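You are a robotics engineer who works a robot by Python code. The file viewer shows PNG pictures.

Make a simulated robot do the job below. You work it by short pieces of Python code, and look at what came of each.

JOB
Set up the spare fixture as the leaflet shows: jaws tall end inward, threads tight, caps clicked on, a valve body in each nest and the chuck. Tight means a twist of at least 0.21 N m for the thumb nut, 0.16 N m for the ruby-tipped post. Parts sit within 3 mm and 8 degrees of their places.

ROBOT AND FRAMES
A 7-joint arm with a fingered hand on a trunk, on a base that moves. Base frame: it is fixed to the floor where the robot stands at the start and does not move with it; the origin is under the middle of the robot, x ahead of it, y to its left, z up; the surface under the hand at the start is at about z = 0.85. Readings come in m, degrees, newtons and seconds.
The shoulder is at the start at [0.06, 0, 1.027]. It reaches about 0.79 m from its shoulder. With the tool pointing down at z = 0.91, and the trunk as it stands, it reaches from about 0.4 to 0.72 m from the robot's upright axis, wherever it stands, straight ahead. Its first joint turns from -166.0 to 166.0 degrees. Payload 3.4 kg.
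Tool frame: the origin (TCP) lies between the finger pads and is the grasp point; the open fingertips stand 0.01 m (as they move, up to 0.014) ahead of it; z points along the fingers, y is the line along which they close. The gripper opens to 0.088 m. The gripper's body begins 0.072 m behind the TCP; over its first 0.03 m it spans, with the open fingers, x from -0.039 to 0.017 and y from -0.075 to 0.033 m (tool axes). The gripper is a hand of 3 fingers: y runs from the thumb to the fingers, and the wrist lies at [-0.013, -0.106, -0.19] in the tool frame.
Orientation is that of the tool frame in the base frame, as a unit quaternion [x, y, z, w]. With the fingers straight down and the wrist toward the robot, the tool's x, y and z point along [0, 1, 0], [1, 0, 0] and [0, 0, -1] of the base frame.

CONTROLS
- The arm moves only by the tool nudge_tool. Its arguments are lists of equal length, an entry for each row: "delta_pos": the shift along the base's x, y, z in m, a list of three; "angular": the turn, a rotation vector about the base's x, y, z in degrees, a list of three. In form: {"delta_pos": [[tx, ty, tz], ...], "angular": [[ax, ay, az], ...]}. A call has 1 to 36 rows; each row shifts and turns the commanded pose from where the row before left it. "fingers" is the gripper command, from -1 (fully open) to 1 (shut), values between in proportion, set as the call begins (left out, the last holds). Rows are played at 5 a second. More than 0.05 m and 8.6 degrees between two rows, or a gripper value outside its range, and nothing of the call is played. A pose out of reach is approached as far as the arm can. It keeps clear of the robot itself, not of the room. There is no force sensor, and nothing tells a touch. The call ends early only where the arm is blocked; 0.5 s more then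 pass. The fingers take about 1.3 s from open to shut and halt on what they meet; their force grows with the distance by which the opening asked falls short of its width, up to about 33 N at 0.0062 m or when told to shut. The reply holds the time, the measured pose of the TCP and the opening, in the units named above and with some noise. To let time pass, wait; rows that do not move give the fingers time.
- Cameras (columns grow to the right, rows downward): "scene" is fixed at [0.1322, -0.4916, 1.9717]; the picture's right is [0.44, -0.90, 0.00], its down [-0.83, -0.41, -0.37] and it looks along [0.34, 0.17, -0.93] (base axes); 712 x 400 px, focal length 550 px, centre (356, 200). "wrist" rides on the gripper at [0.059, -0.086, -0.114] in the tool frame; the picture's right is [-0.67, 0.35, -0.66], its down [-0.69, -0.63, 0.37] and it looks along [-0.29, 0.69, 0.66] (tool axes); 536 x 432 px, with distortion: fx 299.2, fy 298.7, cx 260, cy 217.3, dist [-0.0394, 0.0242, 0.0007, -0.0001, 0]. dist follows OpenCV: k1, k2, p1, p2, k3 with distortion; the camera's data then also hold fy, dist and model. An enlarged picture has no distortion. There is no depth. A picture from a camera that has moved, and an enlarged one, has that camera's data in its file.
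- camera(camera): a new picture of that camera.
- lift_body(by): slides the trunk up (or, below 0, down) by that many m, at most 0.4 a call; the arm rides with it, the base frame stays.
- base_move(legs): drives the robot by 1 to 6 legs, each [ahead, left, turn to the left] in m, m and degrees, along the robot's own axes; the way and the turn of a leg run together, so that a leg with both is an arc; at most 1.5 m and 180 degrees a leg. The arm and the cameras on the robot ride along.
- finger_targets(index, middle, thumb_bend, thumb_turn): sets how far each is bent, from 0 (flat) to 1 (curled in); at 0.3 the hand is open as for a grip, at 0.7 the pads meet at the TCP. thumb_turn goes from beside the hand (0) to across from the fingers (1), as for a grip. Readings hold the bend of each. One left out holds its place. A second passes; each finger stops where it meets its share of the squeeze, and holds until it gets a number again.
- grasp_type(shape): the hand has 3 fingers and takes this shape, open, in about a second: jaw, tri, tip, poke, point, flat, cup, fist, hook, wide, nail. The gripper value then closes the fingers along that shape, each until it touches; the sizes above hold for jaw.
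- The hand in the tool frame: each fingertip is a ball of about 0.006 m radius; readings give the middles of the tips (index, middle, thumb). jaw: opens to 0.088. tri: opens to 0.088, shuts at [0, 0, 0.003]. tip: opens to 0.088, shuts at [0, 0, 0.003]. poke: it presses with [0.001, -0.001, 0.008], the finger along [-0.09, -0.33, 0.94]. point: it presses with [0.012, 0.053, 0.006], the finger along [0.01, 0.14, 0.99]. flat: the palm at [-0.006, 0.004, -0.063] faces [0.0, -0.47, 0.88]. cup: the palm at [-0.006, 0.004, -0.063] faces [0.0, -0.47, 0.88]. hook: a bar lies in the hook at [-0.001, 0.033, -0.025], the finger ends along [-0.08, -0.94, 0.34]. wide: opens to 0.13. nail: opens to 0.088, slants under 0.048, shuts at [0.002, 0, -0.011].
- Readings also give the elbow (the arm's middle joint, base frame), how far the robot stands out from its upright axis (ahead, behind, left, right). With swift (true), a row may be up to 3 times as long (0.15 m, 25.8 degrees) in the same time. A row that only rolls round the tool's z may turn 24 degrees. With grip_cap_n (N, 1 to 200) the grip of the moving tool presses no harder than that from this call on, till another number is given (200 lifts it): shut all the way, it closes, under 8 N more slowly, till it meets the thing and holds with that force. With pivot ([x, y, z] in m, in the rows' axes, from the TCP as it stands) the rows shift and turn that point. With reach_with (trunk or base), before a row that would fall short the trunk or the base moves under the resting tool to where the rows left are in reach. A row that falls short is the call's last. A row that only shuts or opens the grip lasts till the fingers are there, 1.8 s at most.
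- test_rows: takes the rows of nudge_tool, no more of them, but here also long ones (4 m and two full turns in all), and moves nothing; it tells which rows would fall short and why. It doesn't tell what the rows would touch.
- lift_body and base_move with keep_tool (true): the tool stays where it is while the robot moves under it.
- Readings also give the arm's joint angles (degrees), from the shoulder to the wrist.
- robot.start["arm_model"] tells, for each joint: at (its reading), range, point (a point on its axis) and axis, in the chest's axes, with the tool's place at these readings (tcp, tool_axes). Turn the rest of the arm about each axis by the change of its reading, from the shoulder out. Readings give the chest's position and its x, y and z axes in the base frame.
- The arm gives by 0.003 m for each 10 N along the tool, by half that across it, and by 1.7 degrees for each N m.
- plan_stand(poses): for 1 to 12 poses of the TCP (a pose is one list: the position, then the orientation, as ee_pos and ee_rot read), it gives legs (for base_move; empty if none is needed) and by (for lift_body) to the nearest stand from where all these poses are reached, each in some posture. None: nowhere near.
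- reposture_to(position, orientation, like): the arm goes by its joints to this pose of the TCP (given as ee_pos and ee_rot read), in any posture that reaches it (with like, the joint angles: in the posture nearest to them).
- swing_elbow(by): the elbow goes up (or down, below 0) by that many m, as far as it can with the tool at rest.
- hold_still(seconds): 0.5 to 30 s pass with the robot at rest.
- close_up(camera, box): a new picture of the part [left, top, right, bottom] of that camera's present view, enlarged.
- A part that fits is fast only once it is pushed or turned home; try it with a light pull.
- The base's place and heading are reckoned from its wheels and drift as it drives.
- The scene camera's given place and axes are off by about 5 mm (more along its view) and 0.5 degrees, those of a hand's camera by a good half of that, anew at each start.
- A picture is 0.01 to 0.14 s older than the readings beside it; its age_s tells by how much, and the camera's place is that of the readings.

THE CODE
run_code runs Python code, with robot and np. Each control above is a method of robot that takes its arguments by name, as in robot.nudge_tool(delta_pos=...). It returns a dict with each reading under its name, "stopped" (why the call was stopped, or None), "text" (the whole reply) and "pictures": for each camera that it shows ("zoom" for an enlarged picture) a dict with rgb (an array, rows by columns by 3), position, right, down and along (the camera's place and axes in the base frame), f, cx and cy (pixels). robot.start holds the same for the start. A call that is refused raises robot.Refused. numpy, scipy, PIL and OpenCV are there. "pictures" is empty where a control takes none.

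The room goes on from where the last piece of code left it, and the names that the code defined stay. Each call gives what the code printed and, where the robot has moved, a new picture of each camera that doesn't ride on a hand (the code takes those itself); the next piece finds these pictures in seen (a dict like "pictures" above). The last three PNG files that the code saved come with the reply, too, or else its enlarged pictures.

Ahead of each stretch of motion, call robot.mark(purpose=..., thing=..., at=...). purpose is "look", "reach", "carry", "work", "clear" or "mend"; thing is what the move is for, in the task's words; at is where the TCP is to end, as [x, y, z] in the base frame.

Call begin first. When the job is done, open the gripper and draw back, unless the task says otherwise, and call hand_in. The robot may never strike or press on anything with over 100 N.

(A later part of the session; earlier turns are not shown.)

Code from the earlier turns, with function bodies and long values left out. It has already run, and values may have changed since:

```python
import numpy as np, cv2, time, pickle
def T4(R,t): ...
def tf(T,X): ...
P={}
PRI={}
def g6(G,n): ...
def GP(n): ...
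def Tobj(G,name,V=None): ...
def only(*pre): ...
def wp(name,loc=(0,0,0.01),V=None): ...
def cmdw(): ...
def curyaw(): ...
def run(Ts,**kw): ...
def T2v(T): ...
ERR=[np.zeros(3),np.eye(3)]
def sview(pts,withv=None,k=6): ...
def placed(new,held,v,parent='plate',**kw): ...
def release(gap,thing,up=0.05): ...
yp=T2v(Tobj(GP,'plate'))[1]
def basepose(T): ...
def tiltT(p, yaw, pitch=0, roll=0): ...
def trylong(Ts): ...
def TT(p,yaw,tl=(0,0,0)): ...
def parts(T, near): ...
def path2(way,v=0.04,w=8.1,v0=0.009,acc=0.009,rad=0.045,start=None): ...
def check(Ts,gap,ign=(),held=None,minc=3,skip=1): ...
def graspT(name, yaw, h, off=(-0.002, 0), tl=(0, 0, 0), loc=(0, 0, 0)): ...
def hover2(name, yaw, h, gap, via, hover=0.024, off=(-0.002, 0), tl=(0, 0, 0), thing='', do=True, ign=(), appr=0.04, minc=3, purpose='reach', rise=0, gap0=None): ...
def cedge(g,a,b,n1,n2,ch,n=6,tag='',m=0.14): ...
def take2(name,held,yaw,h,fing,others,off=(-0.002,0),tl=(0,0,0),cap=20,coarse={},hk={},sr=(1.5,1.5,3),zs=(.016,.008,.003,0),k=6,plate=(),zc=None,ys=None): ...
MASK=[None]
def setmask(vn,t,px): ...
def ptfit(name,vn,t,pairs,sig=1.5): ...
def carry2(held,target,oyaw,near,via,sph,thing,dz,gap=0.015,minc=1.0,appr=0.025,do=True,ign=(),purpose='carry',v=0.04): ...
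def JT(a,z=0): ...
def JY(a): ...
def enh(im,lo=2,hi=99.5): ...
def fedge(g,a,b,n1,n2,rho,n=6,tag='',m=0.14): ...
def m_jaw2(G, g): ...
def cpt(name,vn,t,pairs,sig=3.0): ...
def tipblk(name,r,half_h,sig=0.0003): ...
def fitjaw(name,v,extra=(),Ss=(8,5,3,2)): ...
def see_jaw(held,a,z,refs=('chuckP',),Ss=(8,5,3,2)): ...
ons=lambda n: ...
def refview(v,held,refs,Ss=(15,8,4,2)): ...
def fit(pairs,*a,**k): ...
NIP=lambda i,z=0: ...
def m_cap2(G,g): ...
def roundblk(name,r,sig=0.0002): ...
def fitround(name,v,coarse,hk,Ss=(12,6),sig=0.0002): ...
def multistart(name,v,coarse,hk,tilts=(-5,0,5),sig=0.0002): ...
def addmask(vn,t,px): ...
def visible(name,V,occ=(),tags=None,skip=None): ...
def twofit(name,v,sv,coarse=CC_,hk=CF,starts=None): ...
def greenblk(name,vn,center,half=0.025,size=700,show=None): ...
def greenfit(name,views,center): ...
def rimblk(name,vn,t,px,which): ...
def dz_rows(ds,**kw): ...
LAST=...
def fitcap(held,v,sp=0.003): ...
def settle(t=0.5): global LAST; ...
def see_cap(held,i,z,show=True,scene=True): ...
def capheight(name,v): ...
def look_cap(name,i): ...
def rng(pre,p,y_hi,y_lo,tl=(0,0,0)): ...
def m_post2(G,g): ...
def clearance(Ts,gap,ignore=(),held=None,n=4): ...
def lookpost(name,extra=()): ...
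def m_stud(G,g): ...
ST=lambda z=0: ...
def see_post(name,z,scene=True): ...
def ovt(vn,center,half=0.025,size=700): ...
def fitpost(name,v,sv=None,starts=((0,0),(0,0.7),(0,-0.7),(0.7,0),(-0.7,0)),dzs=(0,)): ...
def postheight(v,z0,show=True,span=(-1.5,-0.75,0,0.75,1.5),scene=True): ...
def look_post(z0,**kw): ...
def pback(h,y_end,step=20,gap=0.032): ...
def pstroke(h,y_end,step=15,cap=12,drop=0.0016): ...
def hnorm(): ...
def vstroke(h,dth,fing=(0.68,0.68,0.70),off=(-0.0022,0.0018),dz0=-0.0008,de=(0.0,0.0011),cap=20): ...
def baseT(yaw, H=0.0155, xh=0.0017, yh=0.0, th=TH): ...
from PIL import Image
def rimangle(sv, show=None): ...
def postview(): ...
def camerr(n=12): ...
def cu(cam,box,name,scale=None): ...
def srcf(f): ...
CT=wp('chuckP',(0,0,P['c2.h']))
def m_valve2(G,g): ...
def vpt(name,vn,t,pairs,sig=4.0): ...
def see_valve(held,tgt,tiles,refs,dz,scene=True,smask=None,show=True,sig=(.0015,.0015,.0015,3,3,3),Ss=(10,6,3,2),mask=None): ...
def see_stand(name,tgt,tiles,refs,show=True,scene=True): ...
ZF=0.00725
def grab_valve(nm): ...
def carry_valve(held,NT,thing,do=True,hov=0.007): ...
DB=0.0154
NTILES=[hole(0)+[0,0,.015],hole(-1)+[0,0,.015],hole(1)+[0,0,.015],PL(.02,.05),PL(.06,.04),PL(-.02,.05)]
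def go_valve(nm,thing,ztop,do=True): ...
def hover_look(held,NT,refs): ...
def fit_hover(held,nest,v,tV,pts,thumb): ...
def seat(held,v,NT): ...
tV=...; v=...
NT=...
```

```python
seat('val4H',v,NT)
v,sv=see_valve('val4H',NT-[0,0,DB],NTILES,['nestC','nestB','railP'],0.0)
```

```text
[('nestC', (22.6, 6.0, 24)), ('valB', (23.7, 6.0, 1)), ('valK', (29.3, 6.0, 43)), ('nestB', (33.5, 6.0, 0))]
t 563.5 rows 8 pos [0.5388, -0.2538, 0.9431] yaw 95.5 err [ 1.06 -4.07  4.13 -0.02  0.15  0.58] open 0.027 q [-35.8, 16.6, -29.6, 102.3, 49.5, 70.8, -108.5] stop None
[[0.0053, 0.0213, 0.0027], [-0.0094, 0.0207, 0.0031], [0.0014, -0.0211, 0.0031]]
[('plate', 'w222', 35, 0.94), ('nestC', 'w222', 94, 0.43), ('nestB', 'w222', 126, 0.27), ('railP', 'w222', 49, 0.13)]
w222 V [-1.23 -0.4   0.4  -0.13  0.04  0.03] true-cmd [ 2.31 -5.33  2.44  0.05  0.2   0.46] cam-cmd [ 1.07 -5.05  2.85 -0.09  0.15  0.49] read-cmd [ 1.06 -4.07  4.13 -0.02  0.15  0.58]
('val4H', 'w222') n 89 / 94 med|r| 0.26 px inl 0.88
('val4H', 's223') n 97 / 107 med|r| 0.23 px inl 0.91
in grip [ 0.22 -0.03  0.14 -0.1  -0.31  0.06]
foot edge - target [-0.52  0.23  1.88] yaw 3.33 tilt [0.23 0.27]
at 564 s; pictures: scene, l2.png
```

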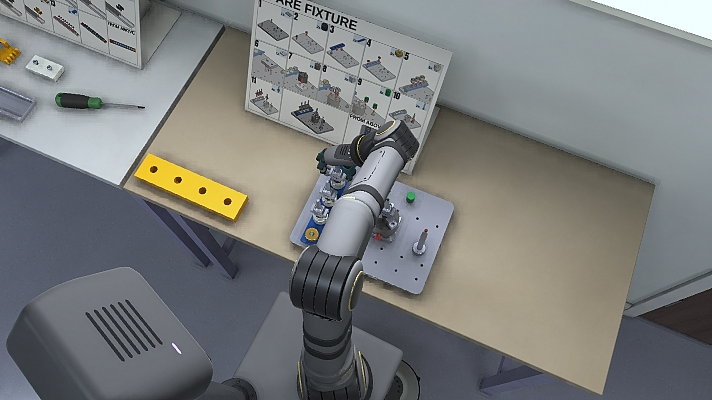

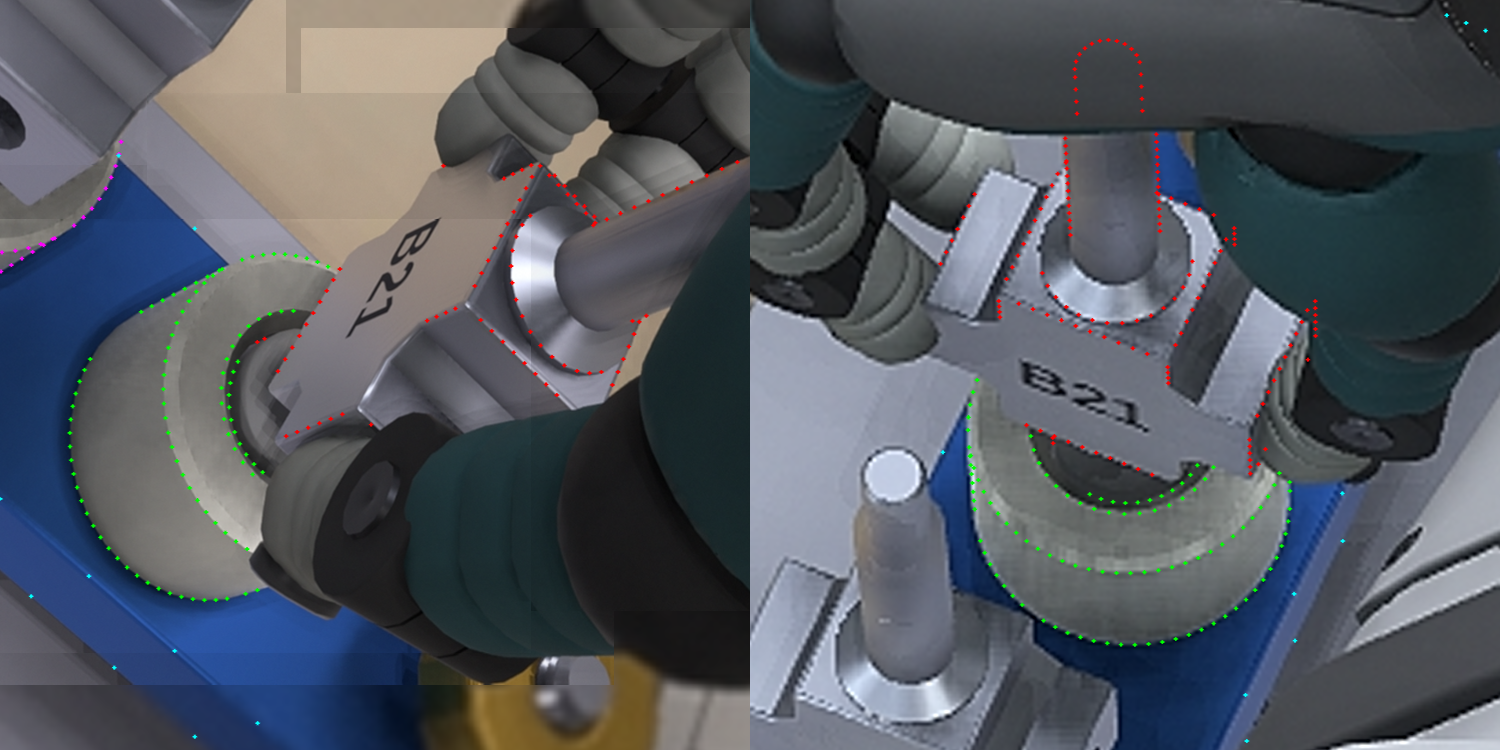

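```python
placed('valC','val4H',v,parent='plate',sr=(2,2,3)); P['valC.2']-=0.001; PRI['valC.2']=(P['valC.2'],0.001)
r=dz_rows([-0.0014])
r=release(0.042,'let go of the fourth valve body',up=0.07); MASK[0]=None; print(LAST['fingertips'])
v=see_stand('valC',NT-[0,0,DB],NTILES,['nestC','nestB','railP'])
```

```text
t 564.5 rows 1 pos [0.539, -0.2536, 0.9405] yaw 95.5 err [ 1.26 -3.87  2.93 -0.02  0.15  0.58] open 0.027 q [-35.8, 16.5, -29.5, 102.6, 49.6, 70.5, -108.6] stop None
t 565.3 rows 1 pos [0.5393, -0.2537, 0.94] yaw 95.5 err [ 1.56 -3.97  2.43 -0.02  0.15  0.58] open 0.0342 q [-35.8, 16.6, -29.5, 102.6, 49.6, 70.6, -108.7] stop None
tips [[0.005, 0.0253, 0.0029], [-0.0103, 0.0259, 0.0026], [0.0008, -0.0235, 0.003]] bend [0.52, 0.52, 0.57, 1.0]
t 565.8 rows 1 pos [0.5393, -0.2537, 0.9401] yaw 95.5 err [ 1.56 -3.97  2.53 -0.02  0.15  0.58] open 0.0421 q [-35.8, 16.6, -29.5, 102.6, 49.6, 70.6, -108.6] stop None
[[0.0049, 0.027, 0.0025], [-0.0088, 0.0275, 0.0023], [-0.0001, -0.0279, 0.0026]]
[('plate', 'w224', 34, 0.89), ('nestC', 'w224', 102, 0.45), ('nestB', 'w224', 124, 0.28), ('railP', 'w224', 46, 0.16)]
w224 V [-0.07 -0.14  0.22 -0.08  0.05  0.06] true-cmd [ 1.89 -5.06  1.91 -0.1   0.19  0.43] cam-cmd [ 1.82 -4.93  2.13 -0.17  0.13  0.48] read-cmd [ 1.56 -3.97  2.53 -0.02  0.15  0.58]
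('valC', 'w224') n 113 / 131 med|r| 0.33 px inl 0.80
('valC', 's225') n 114 / 120 med|r| 0.31 px inl 0.93
moved [-0.09  0.2  -0.01  0.36  0.1   0.06] foot edge - target [-0.64  0.41  0.87] yaw-yp 0.37 tilt [0.36 0.12]
at 566 s; pictures: scene, l2.png
```

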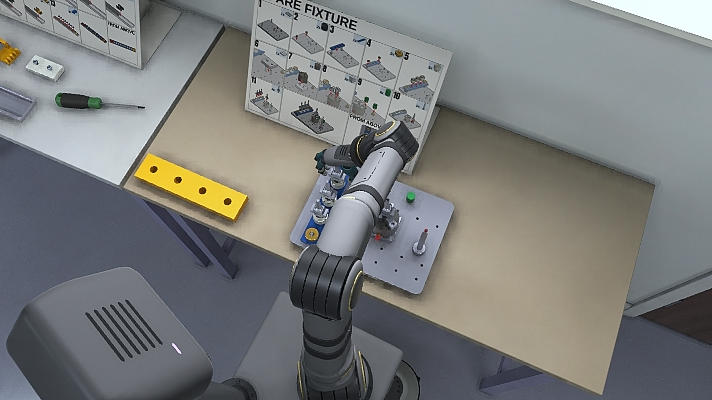

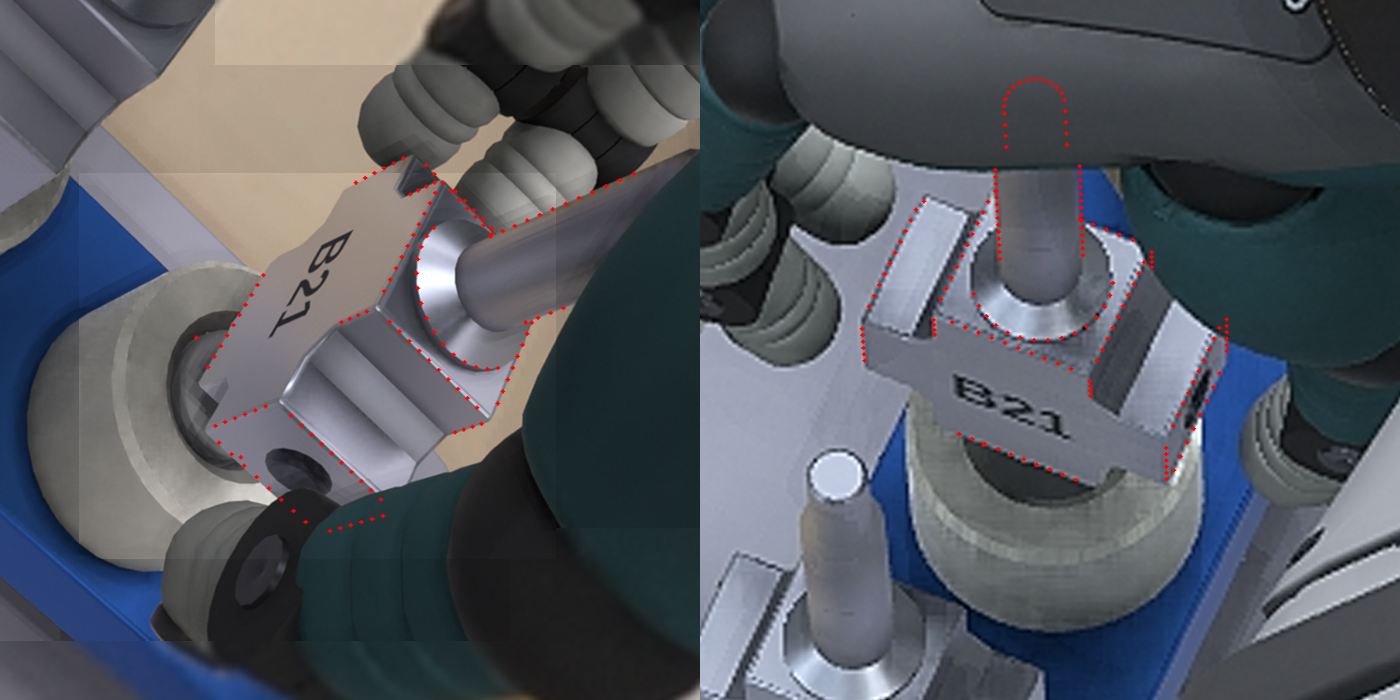

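```python
p,y,t=parts(cmdw(),curyaw()); END=np.array([0.42,-0.11,1.10])
Ts=path2([(np.r_[p[0],p[1]-0.002,1.06],y,t*0.3),(END,90)],rad=0.04)
k=1+min(i for i,T in enumerate(Ts) if T[2,3]>=1.01); print(k,[np.round((T[:3,3]-p)*1000,1).tolist() for T in Ts[:6]])
E=lambda L:[T4(T[:3,:3],T[:3,3]+ERR[0]) for T in L]
c1=clearance(E(Ts[:k]),0.042,n=3); c2=clearance(E(Ts[k-1:]),0.088,n=3); print(c1,c2); ok=check(Ts,0.042,minc=-4,skip=0)
if ok and c1[0][1][0]>2 and c2[0][1][0]>5:
    robot.mark(purpose='clear',thing='draw back from the finished fixture',at=list(map(float,END)))
    run(Ts[:k]); r=run(Ts[k:],fingers=-1,grip_cap_n=200); print(r['opening'])
    settle(1.5)
    cu('scene',[280,145,465,300],'a.png',2.4)
    cu('scene',[290,150,365,252],'b.png',2.2)
    cu('scene',[355,172,445,262],'c.png',2.2)
```

```text
4 [[0.0, -0.1, 8.0], [0.0, -0.4, 23.9], [0.0, -0.8, 47.8], [0.0, -1.3, 79.6], [-5.6, 4.7, 113.3], [-25.1, 27.1, 131.0]]
[('valC', (3.4, 0.0, 0)), ('valB', (24.3, 0.0, 0)), ('nestC', (29.0, 0.0, 24))] [('valC', (45.7, 0.0, 0)), ('valB', (55.0, 0.0, 0)), ('valK', (74.0, 0.0, 26))]
[('valC', (-0.7, 0.0, 24)), ('valB', (24.4, 0.0, 0)), ('nestC', (25.7, 0.0, 24)), ('valK', (37.0, 0.0, 43)), ('nestB', (38.2, 0.0, 0))] 0.413 0.455
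12 every row is in reach
t 567.6 rows 4 pos [0.5398, -0.2549, 1.0191] yaw 95.5 err [ 2.12 -3.84  1.93 -0.18  0.09  0.58] open 0.0421 q [-36.0, 11.7, -29.5, 93.1, 44.0, 79.2, -97.9] stop None
t 569.7 rows 8 pos [0.4177, -0.1174, 1.1022] yaw 90.9 err [ 1.81 -5.52  1.92 -0.03  0.05  0.72] open 0.0831 q [-52.3, -3.8, -12.6, 94.0, 29.6, 67.4, -57.3] stop None
0.0831
settled [[0.0058, 0.0494, 0.0022], [-0.009, 0.05, 0.0048], [0.0002, -0.0506, 0.0007]] [0.3, 0.3, 0.33, 0.97] [ 1.61 -5.42  1.42 -0.03  0.05  0.83]
at 571 s; pictures: scene, a.png, b.png, c.png
```

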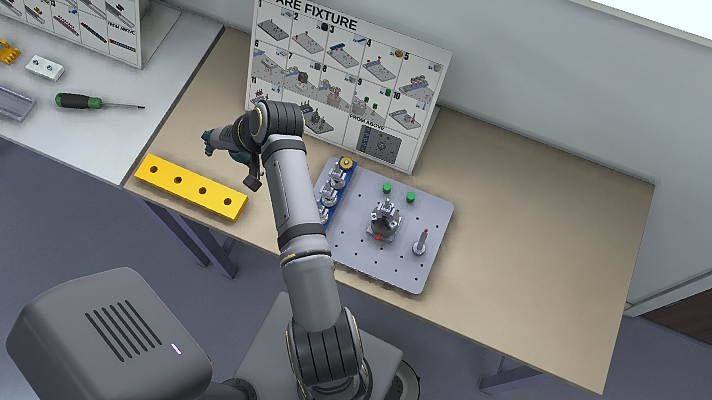

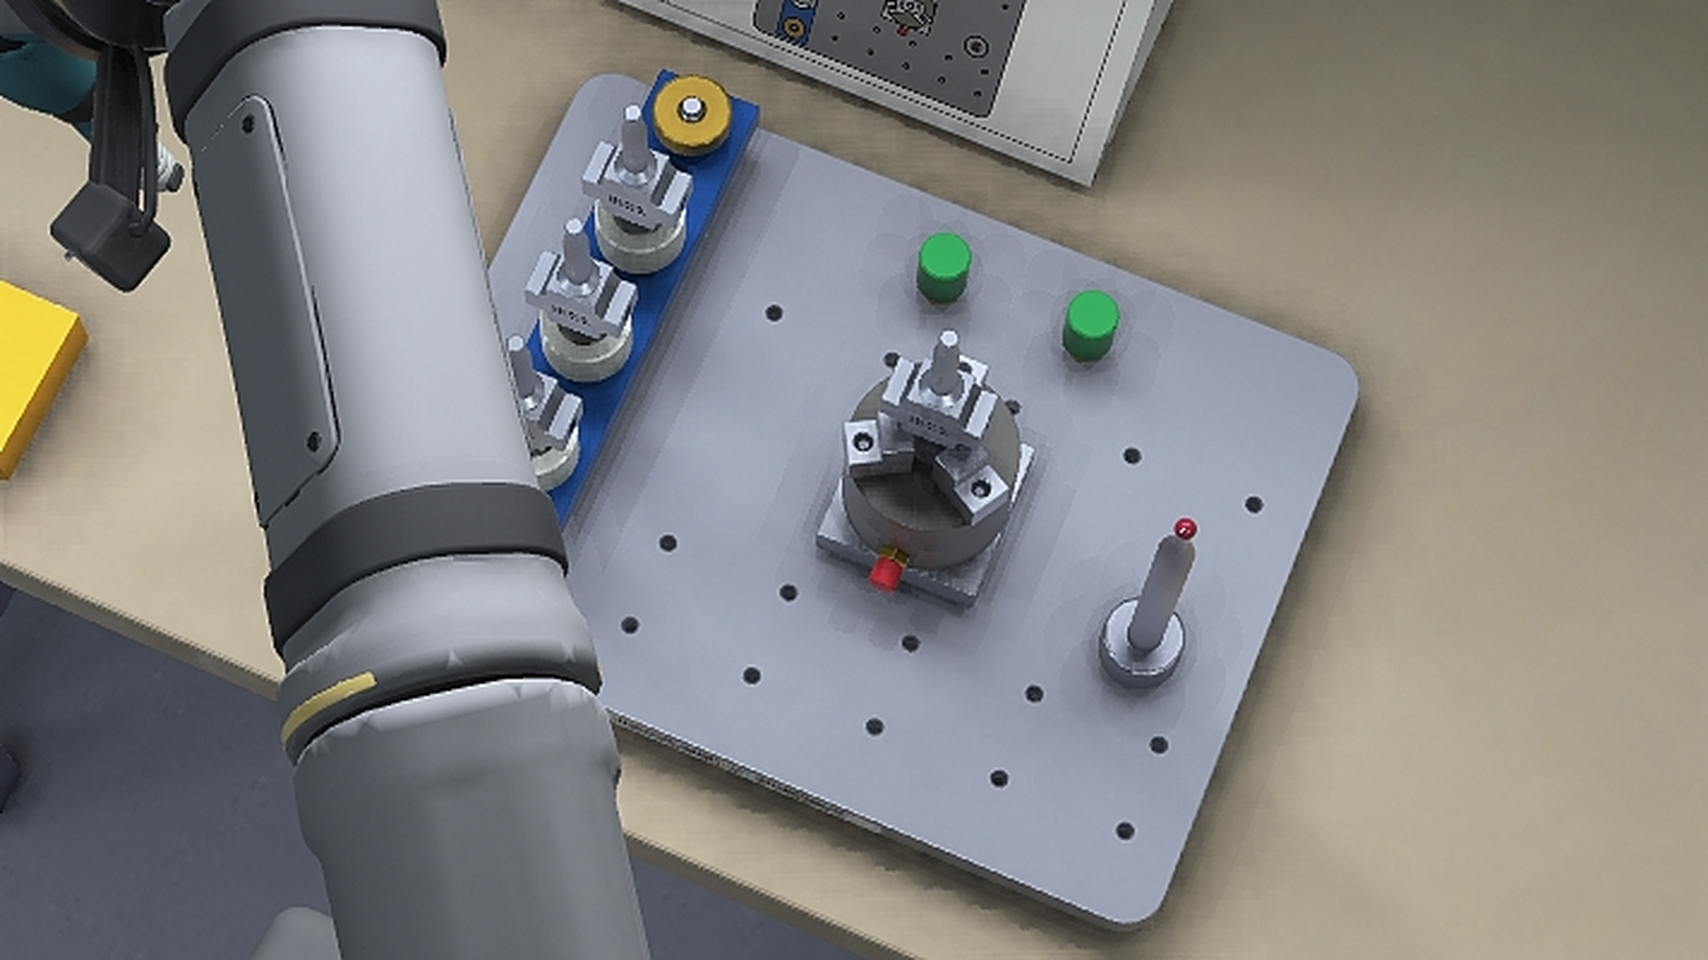

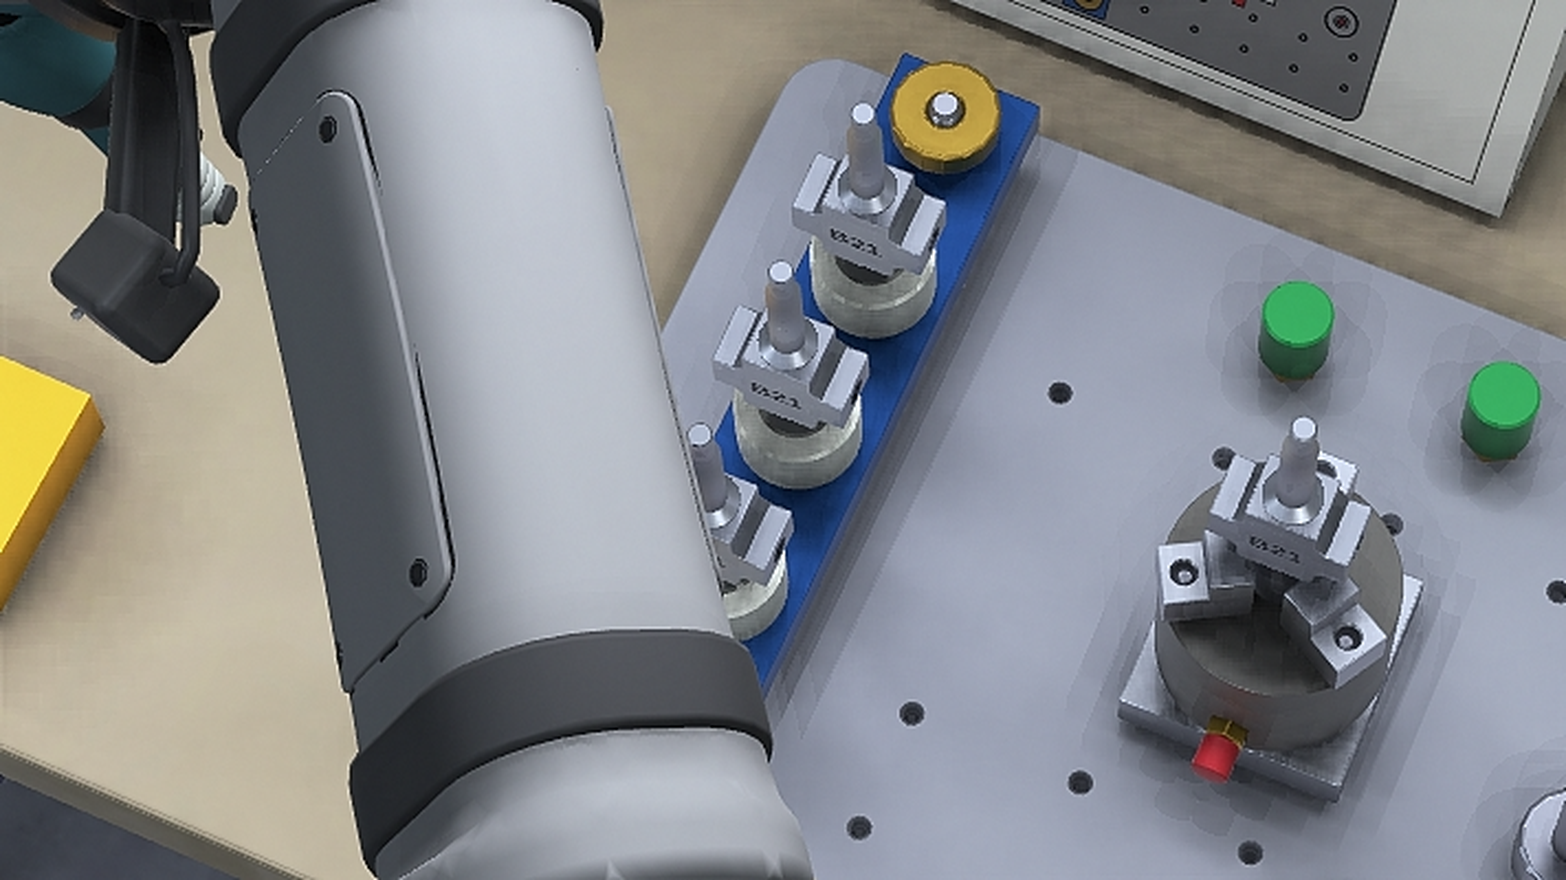

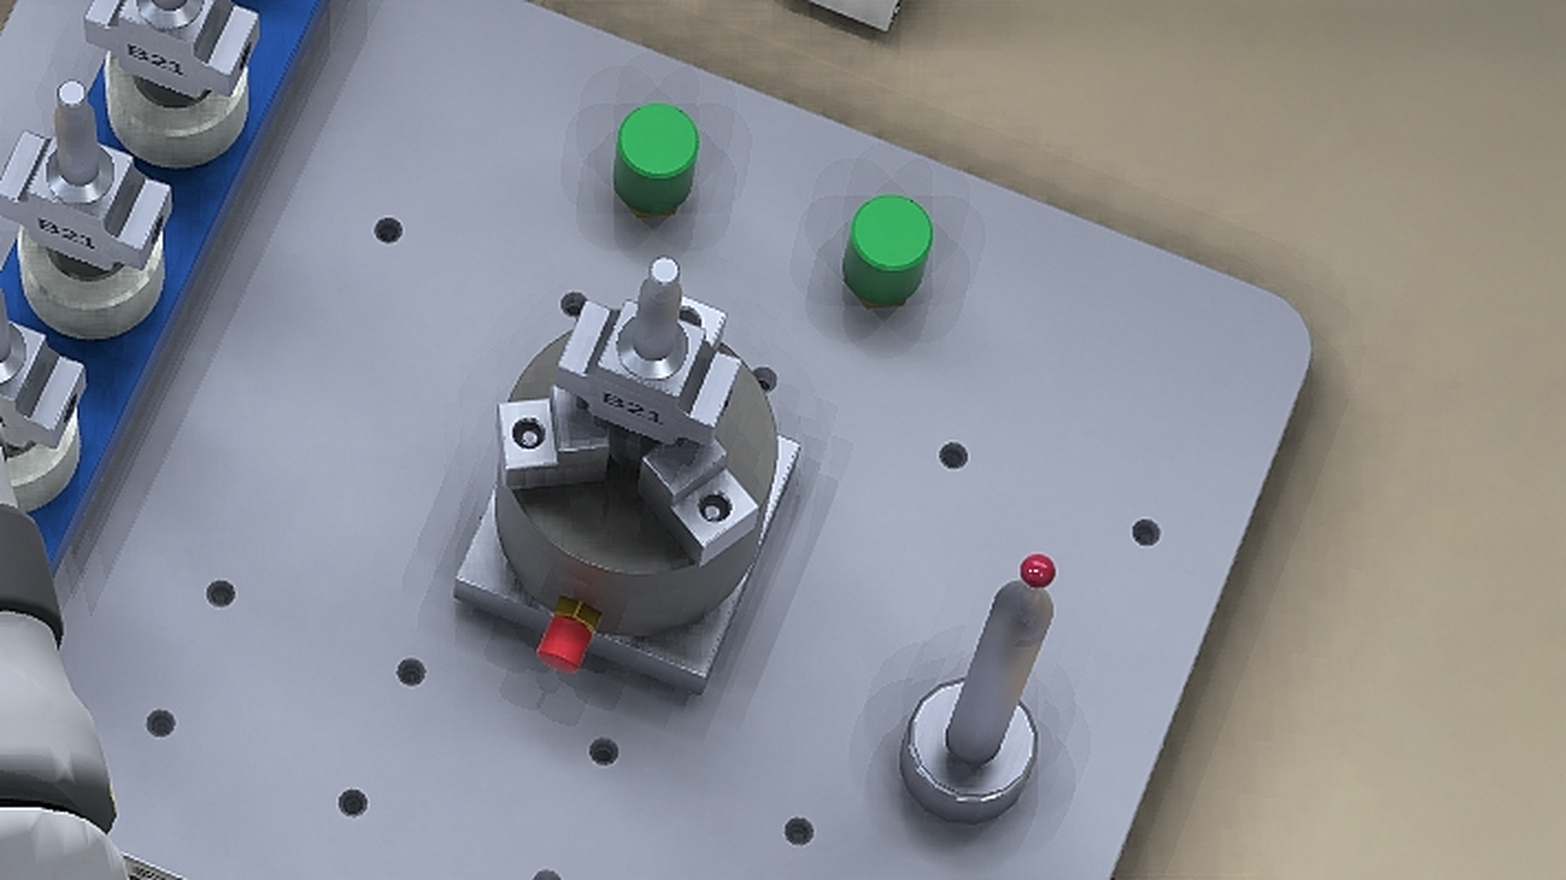

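```python
MASK[0]=None
sv=sview([wp(n,(0,0,.06)) for n in ('valK','valA','valB','valC')])
for n,seatp in (('valK',CT),('valA',wp('nestA',(0,0,P['ne.h']))-[0,0,DB]),('valB',wp('nestB',(0,0,P['ne.h']))-[0,0,DB]),('valC',wp('nestC',(0,0,P['ne.h']))-[0,0,DB])):
    o=g6(GP,n).copy()
    for j,s_ in enumerate((.001,.001,.0003,2,2,4)): PRI['%s.%d'%(n,j)]=(o[j],s_)
    fit([(n,sv,dict(skip=['foot','foots']))],only(n),Ss=(6,3,2),quiet=True); To=Tobj(GP,n); p,y,t=T2v(To)
    print(n,'foot - seat mm',np.round((tf(To,[0,0,ZF])-seatp)*1000,2),'turn %.1f'%(y-yp),'tilt',np.round(t,2))
a=robot.start['pictures']['scene']['rgb']; b=robot.camera(camera='scene')['pictures']['scene']['rgb']
Image.fromarray(np.vstack([a,b])).resize((1246,1400),Image.LANCZOS).save('a.png')
cu('scene',[345,120,412,170],'b.png',1.6)
```

```text
valK foot - seat mm [ 0.39  0.76 -0.  ] turn 0.7 tilt [ 0.19 -0.14]
valA foot - seat mm [-0.14  1.03 -0.13] turn 0.7 tilt [ 0.41 -0.14]
valB foot - seat mm [-0.35  0.5  -0.16] turn 1.1 tilt [ 0.09 -0.19]
valC foot - seat mm [-0.55  0.26 -0.17] turn 0.6 tilt [ 0.1  -0.11]
at 571 s; pictures: a.png, b.png
```

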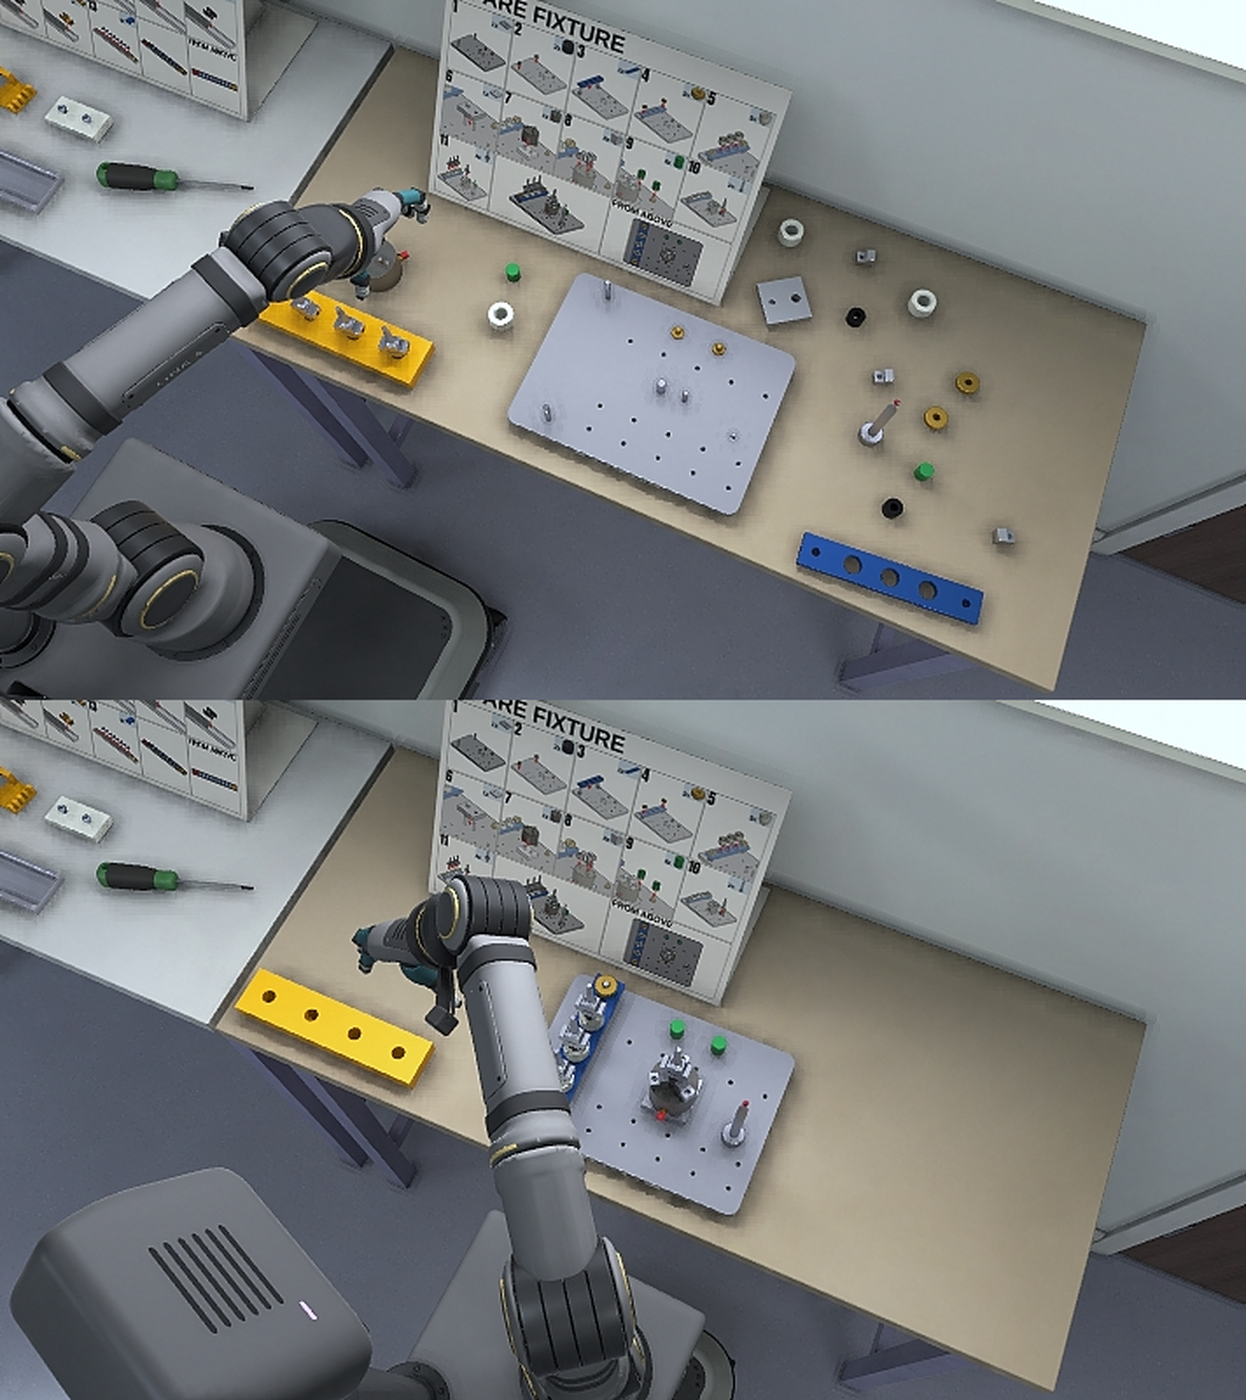

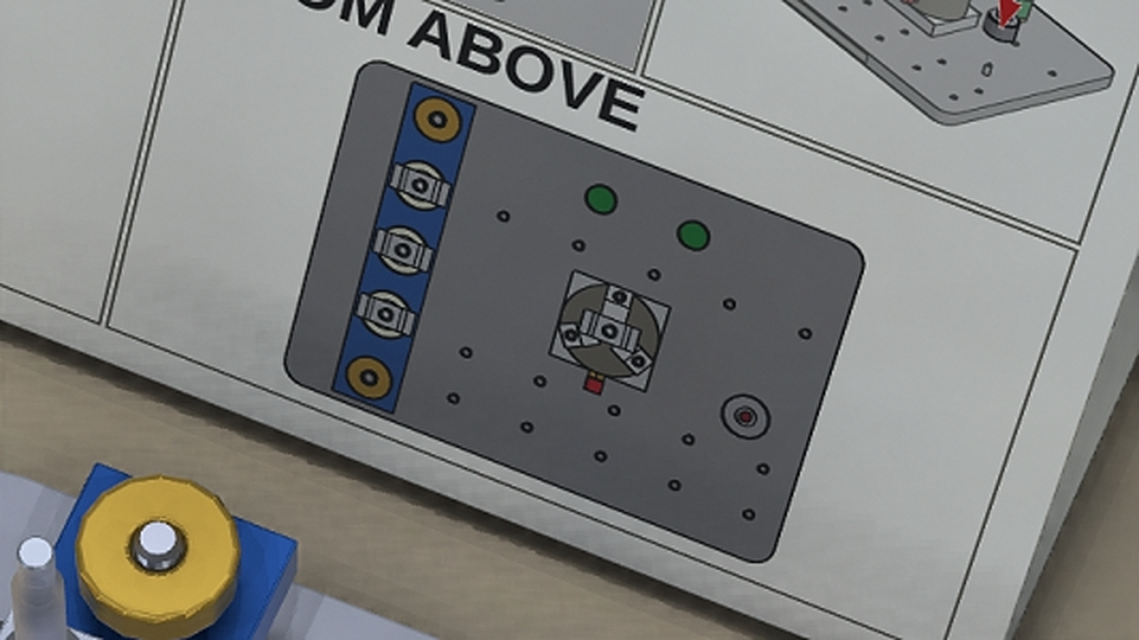

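Request:
hand_in()

```text
Handed in.
```

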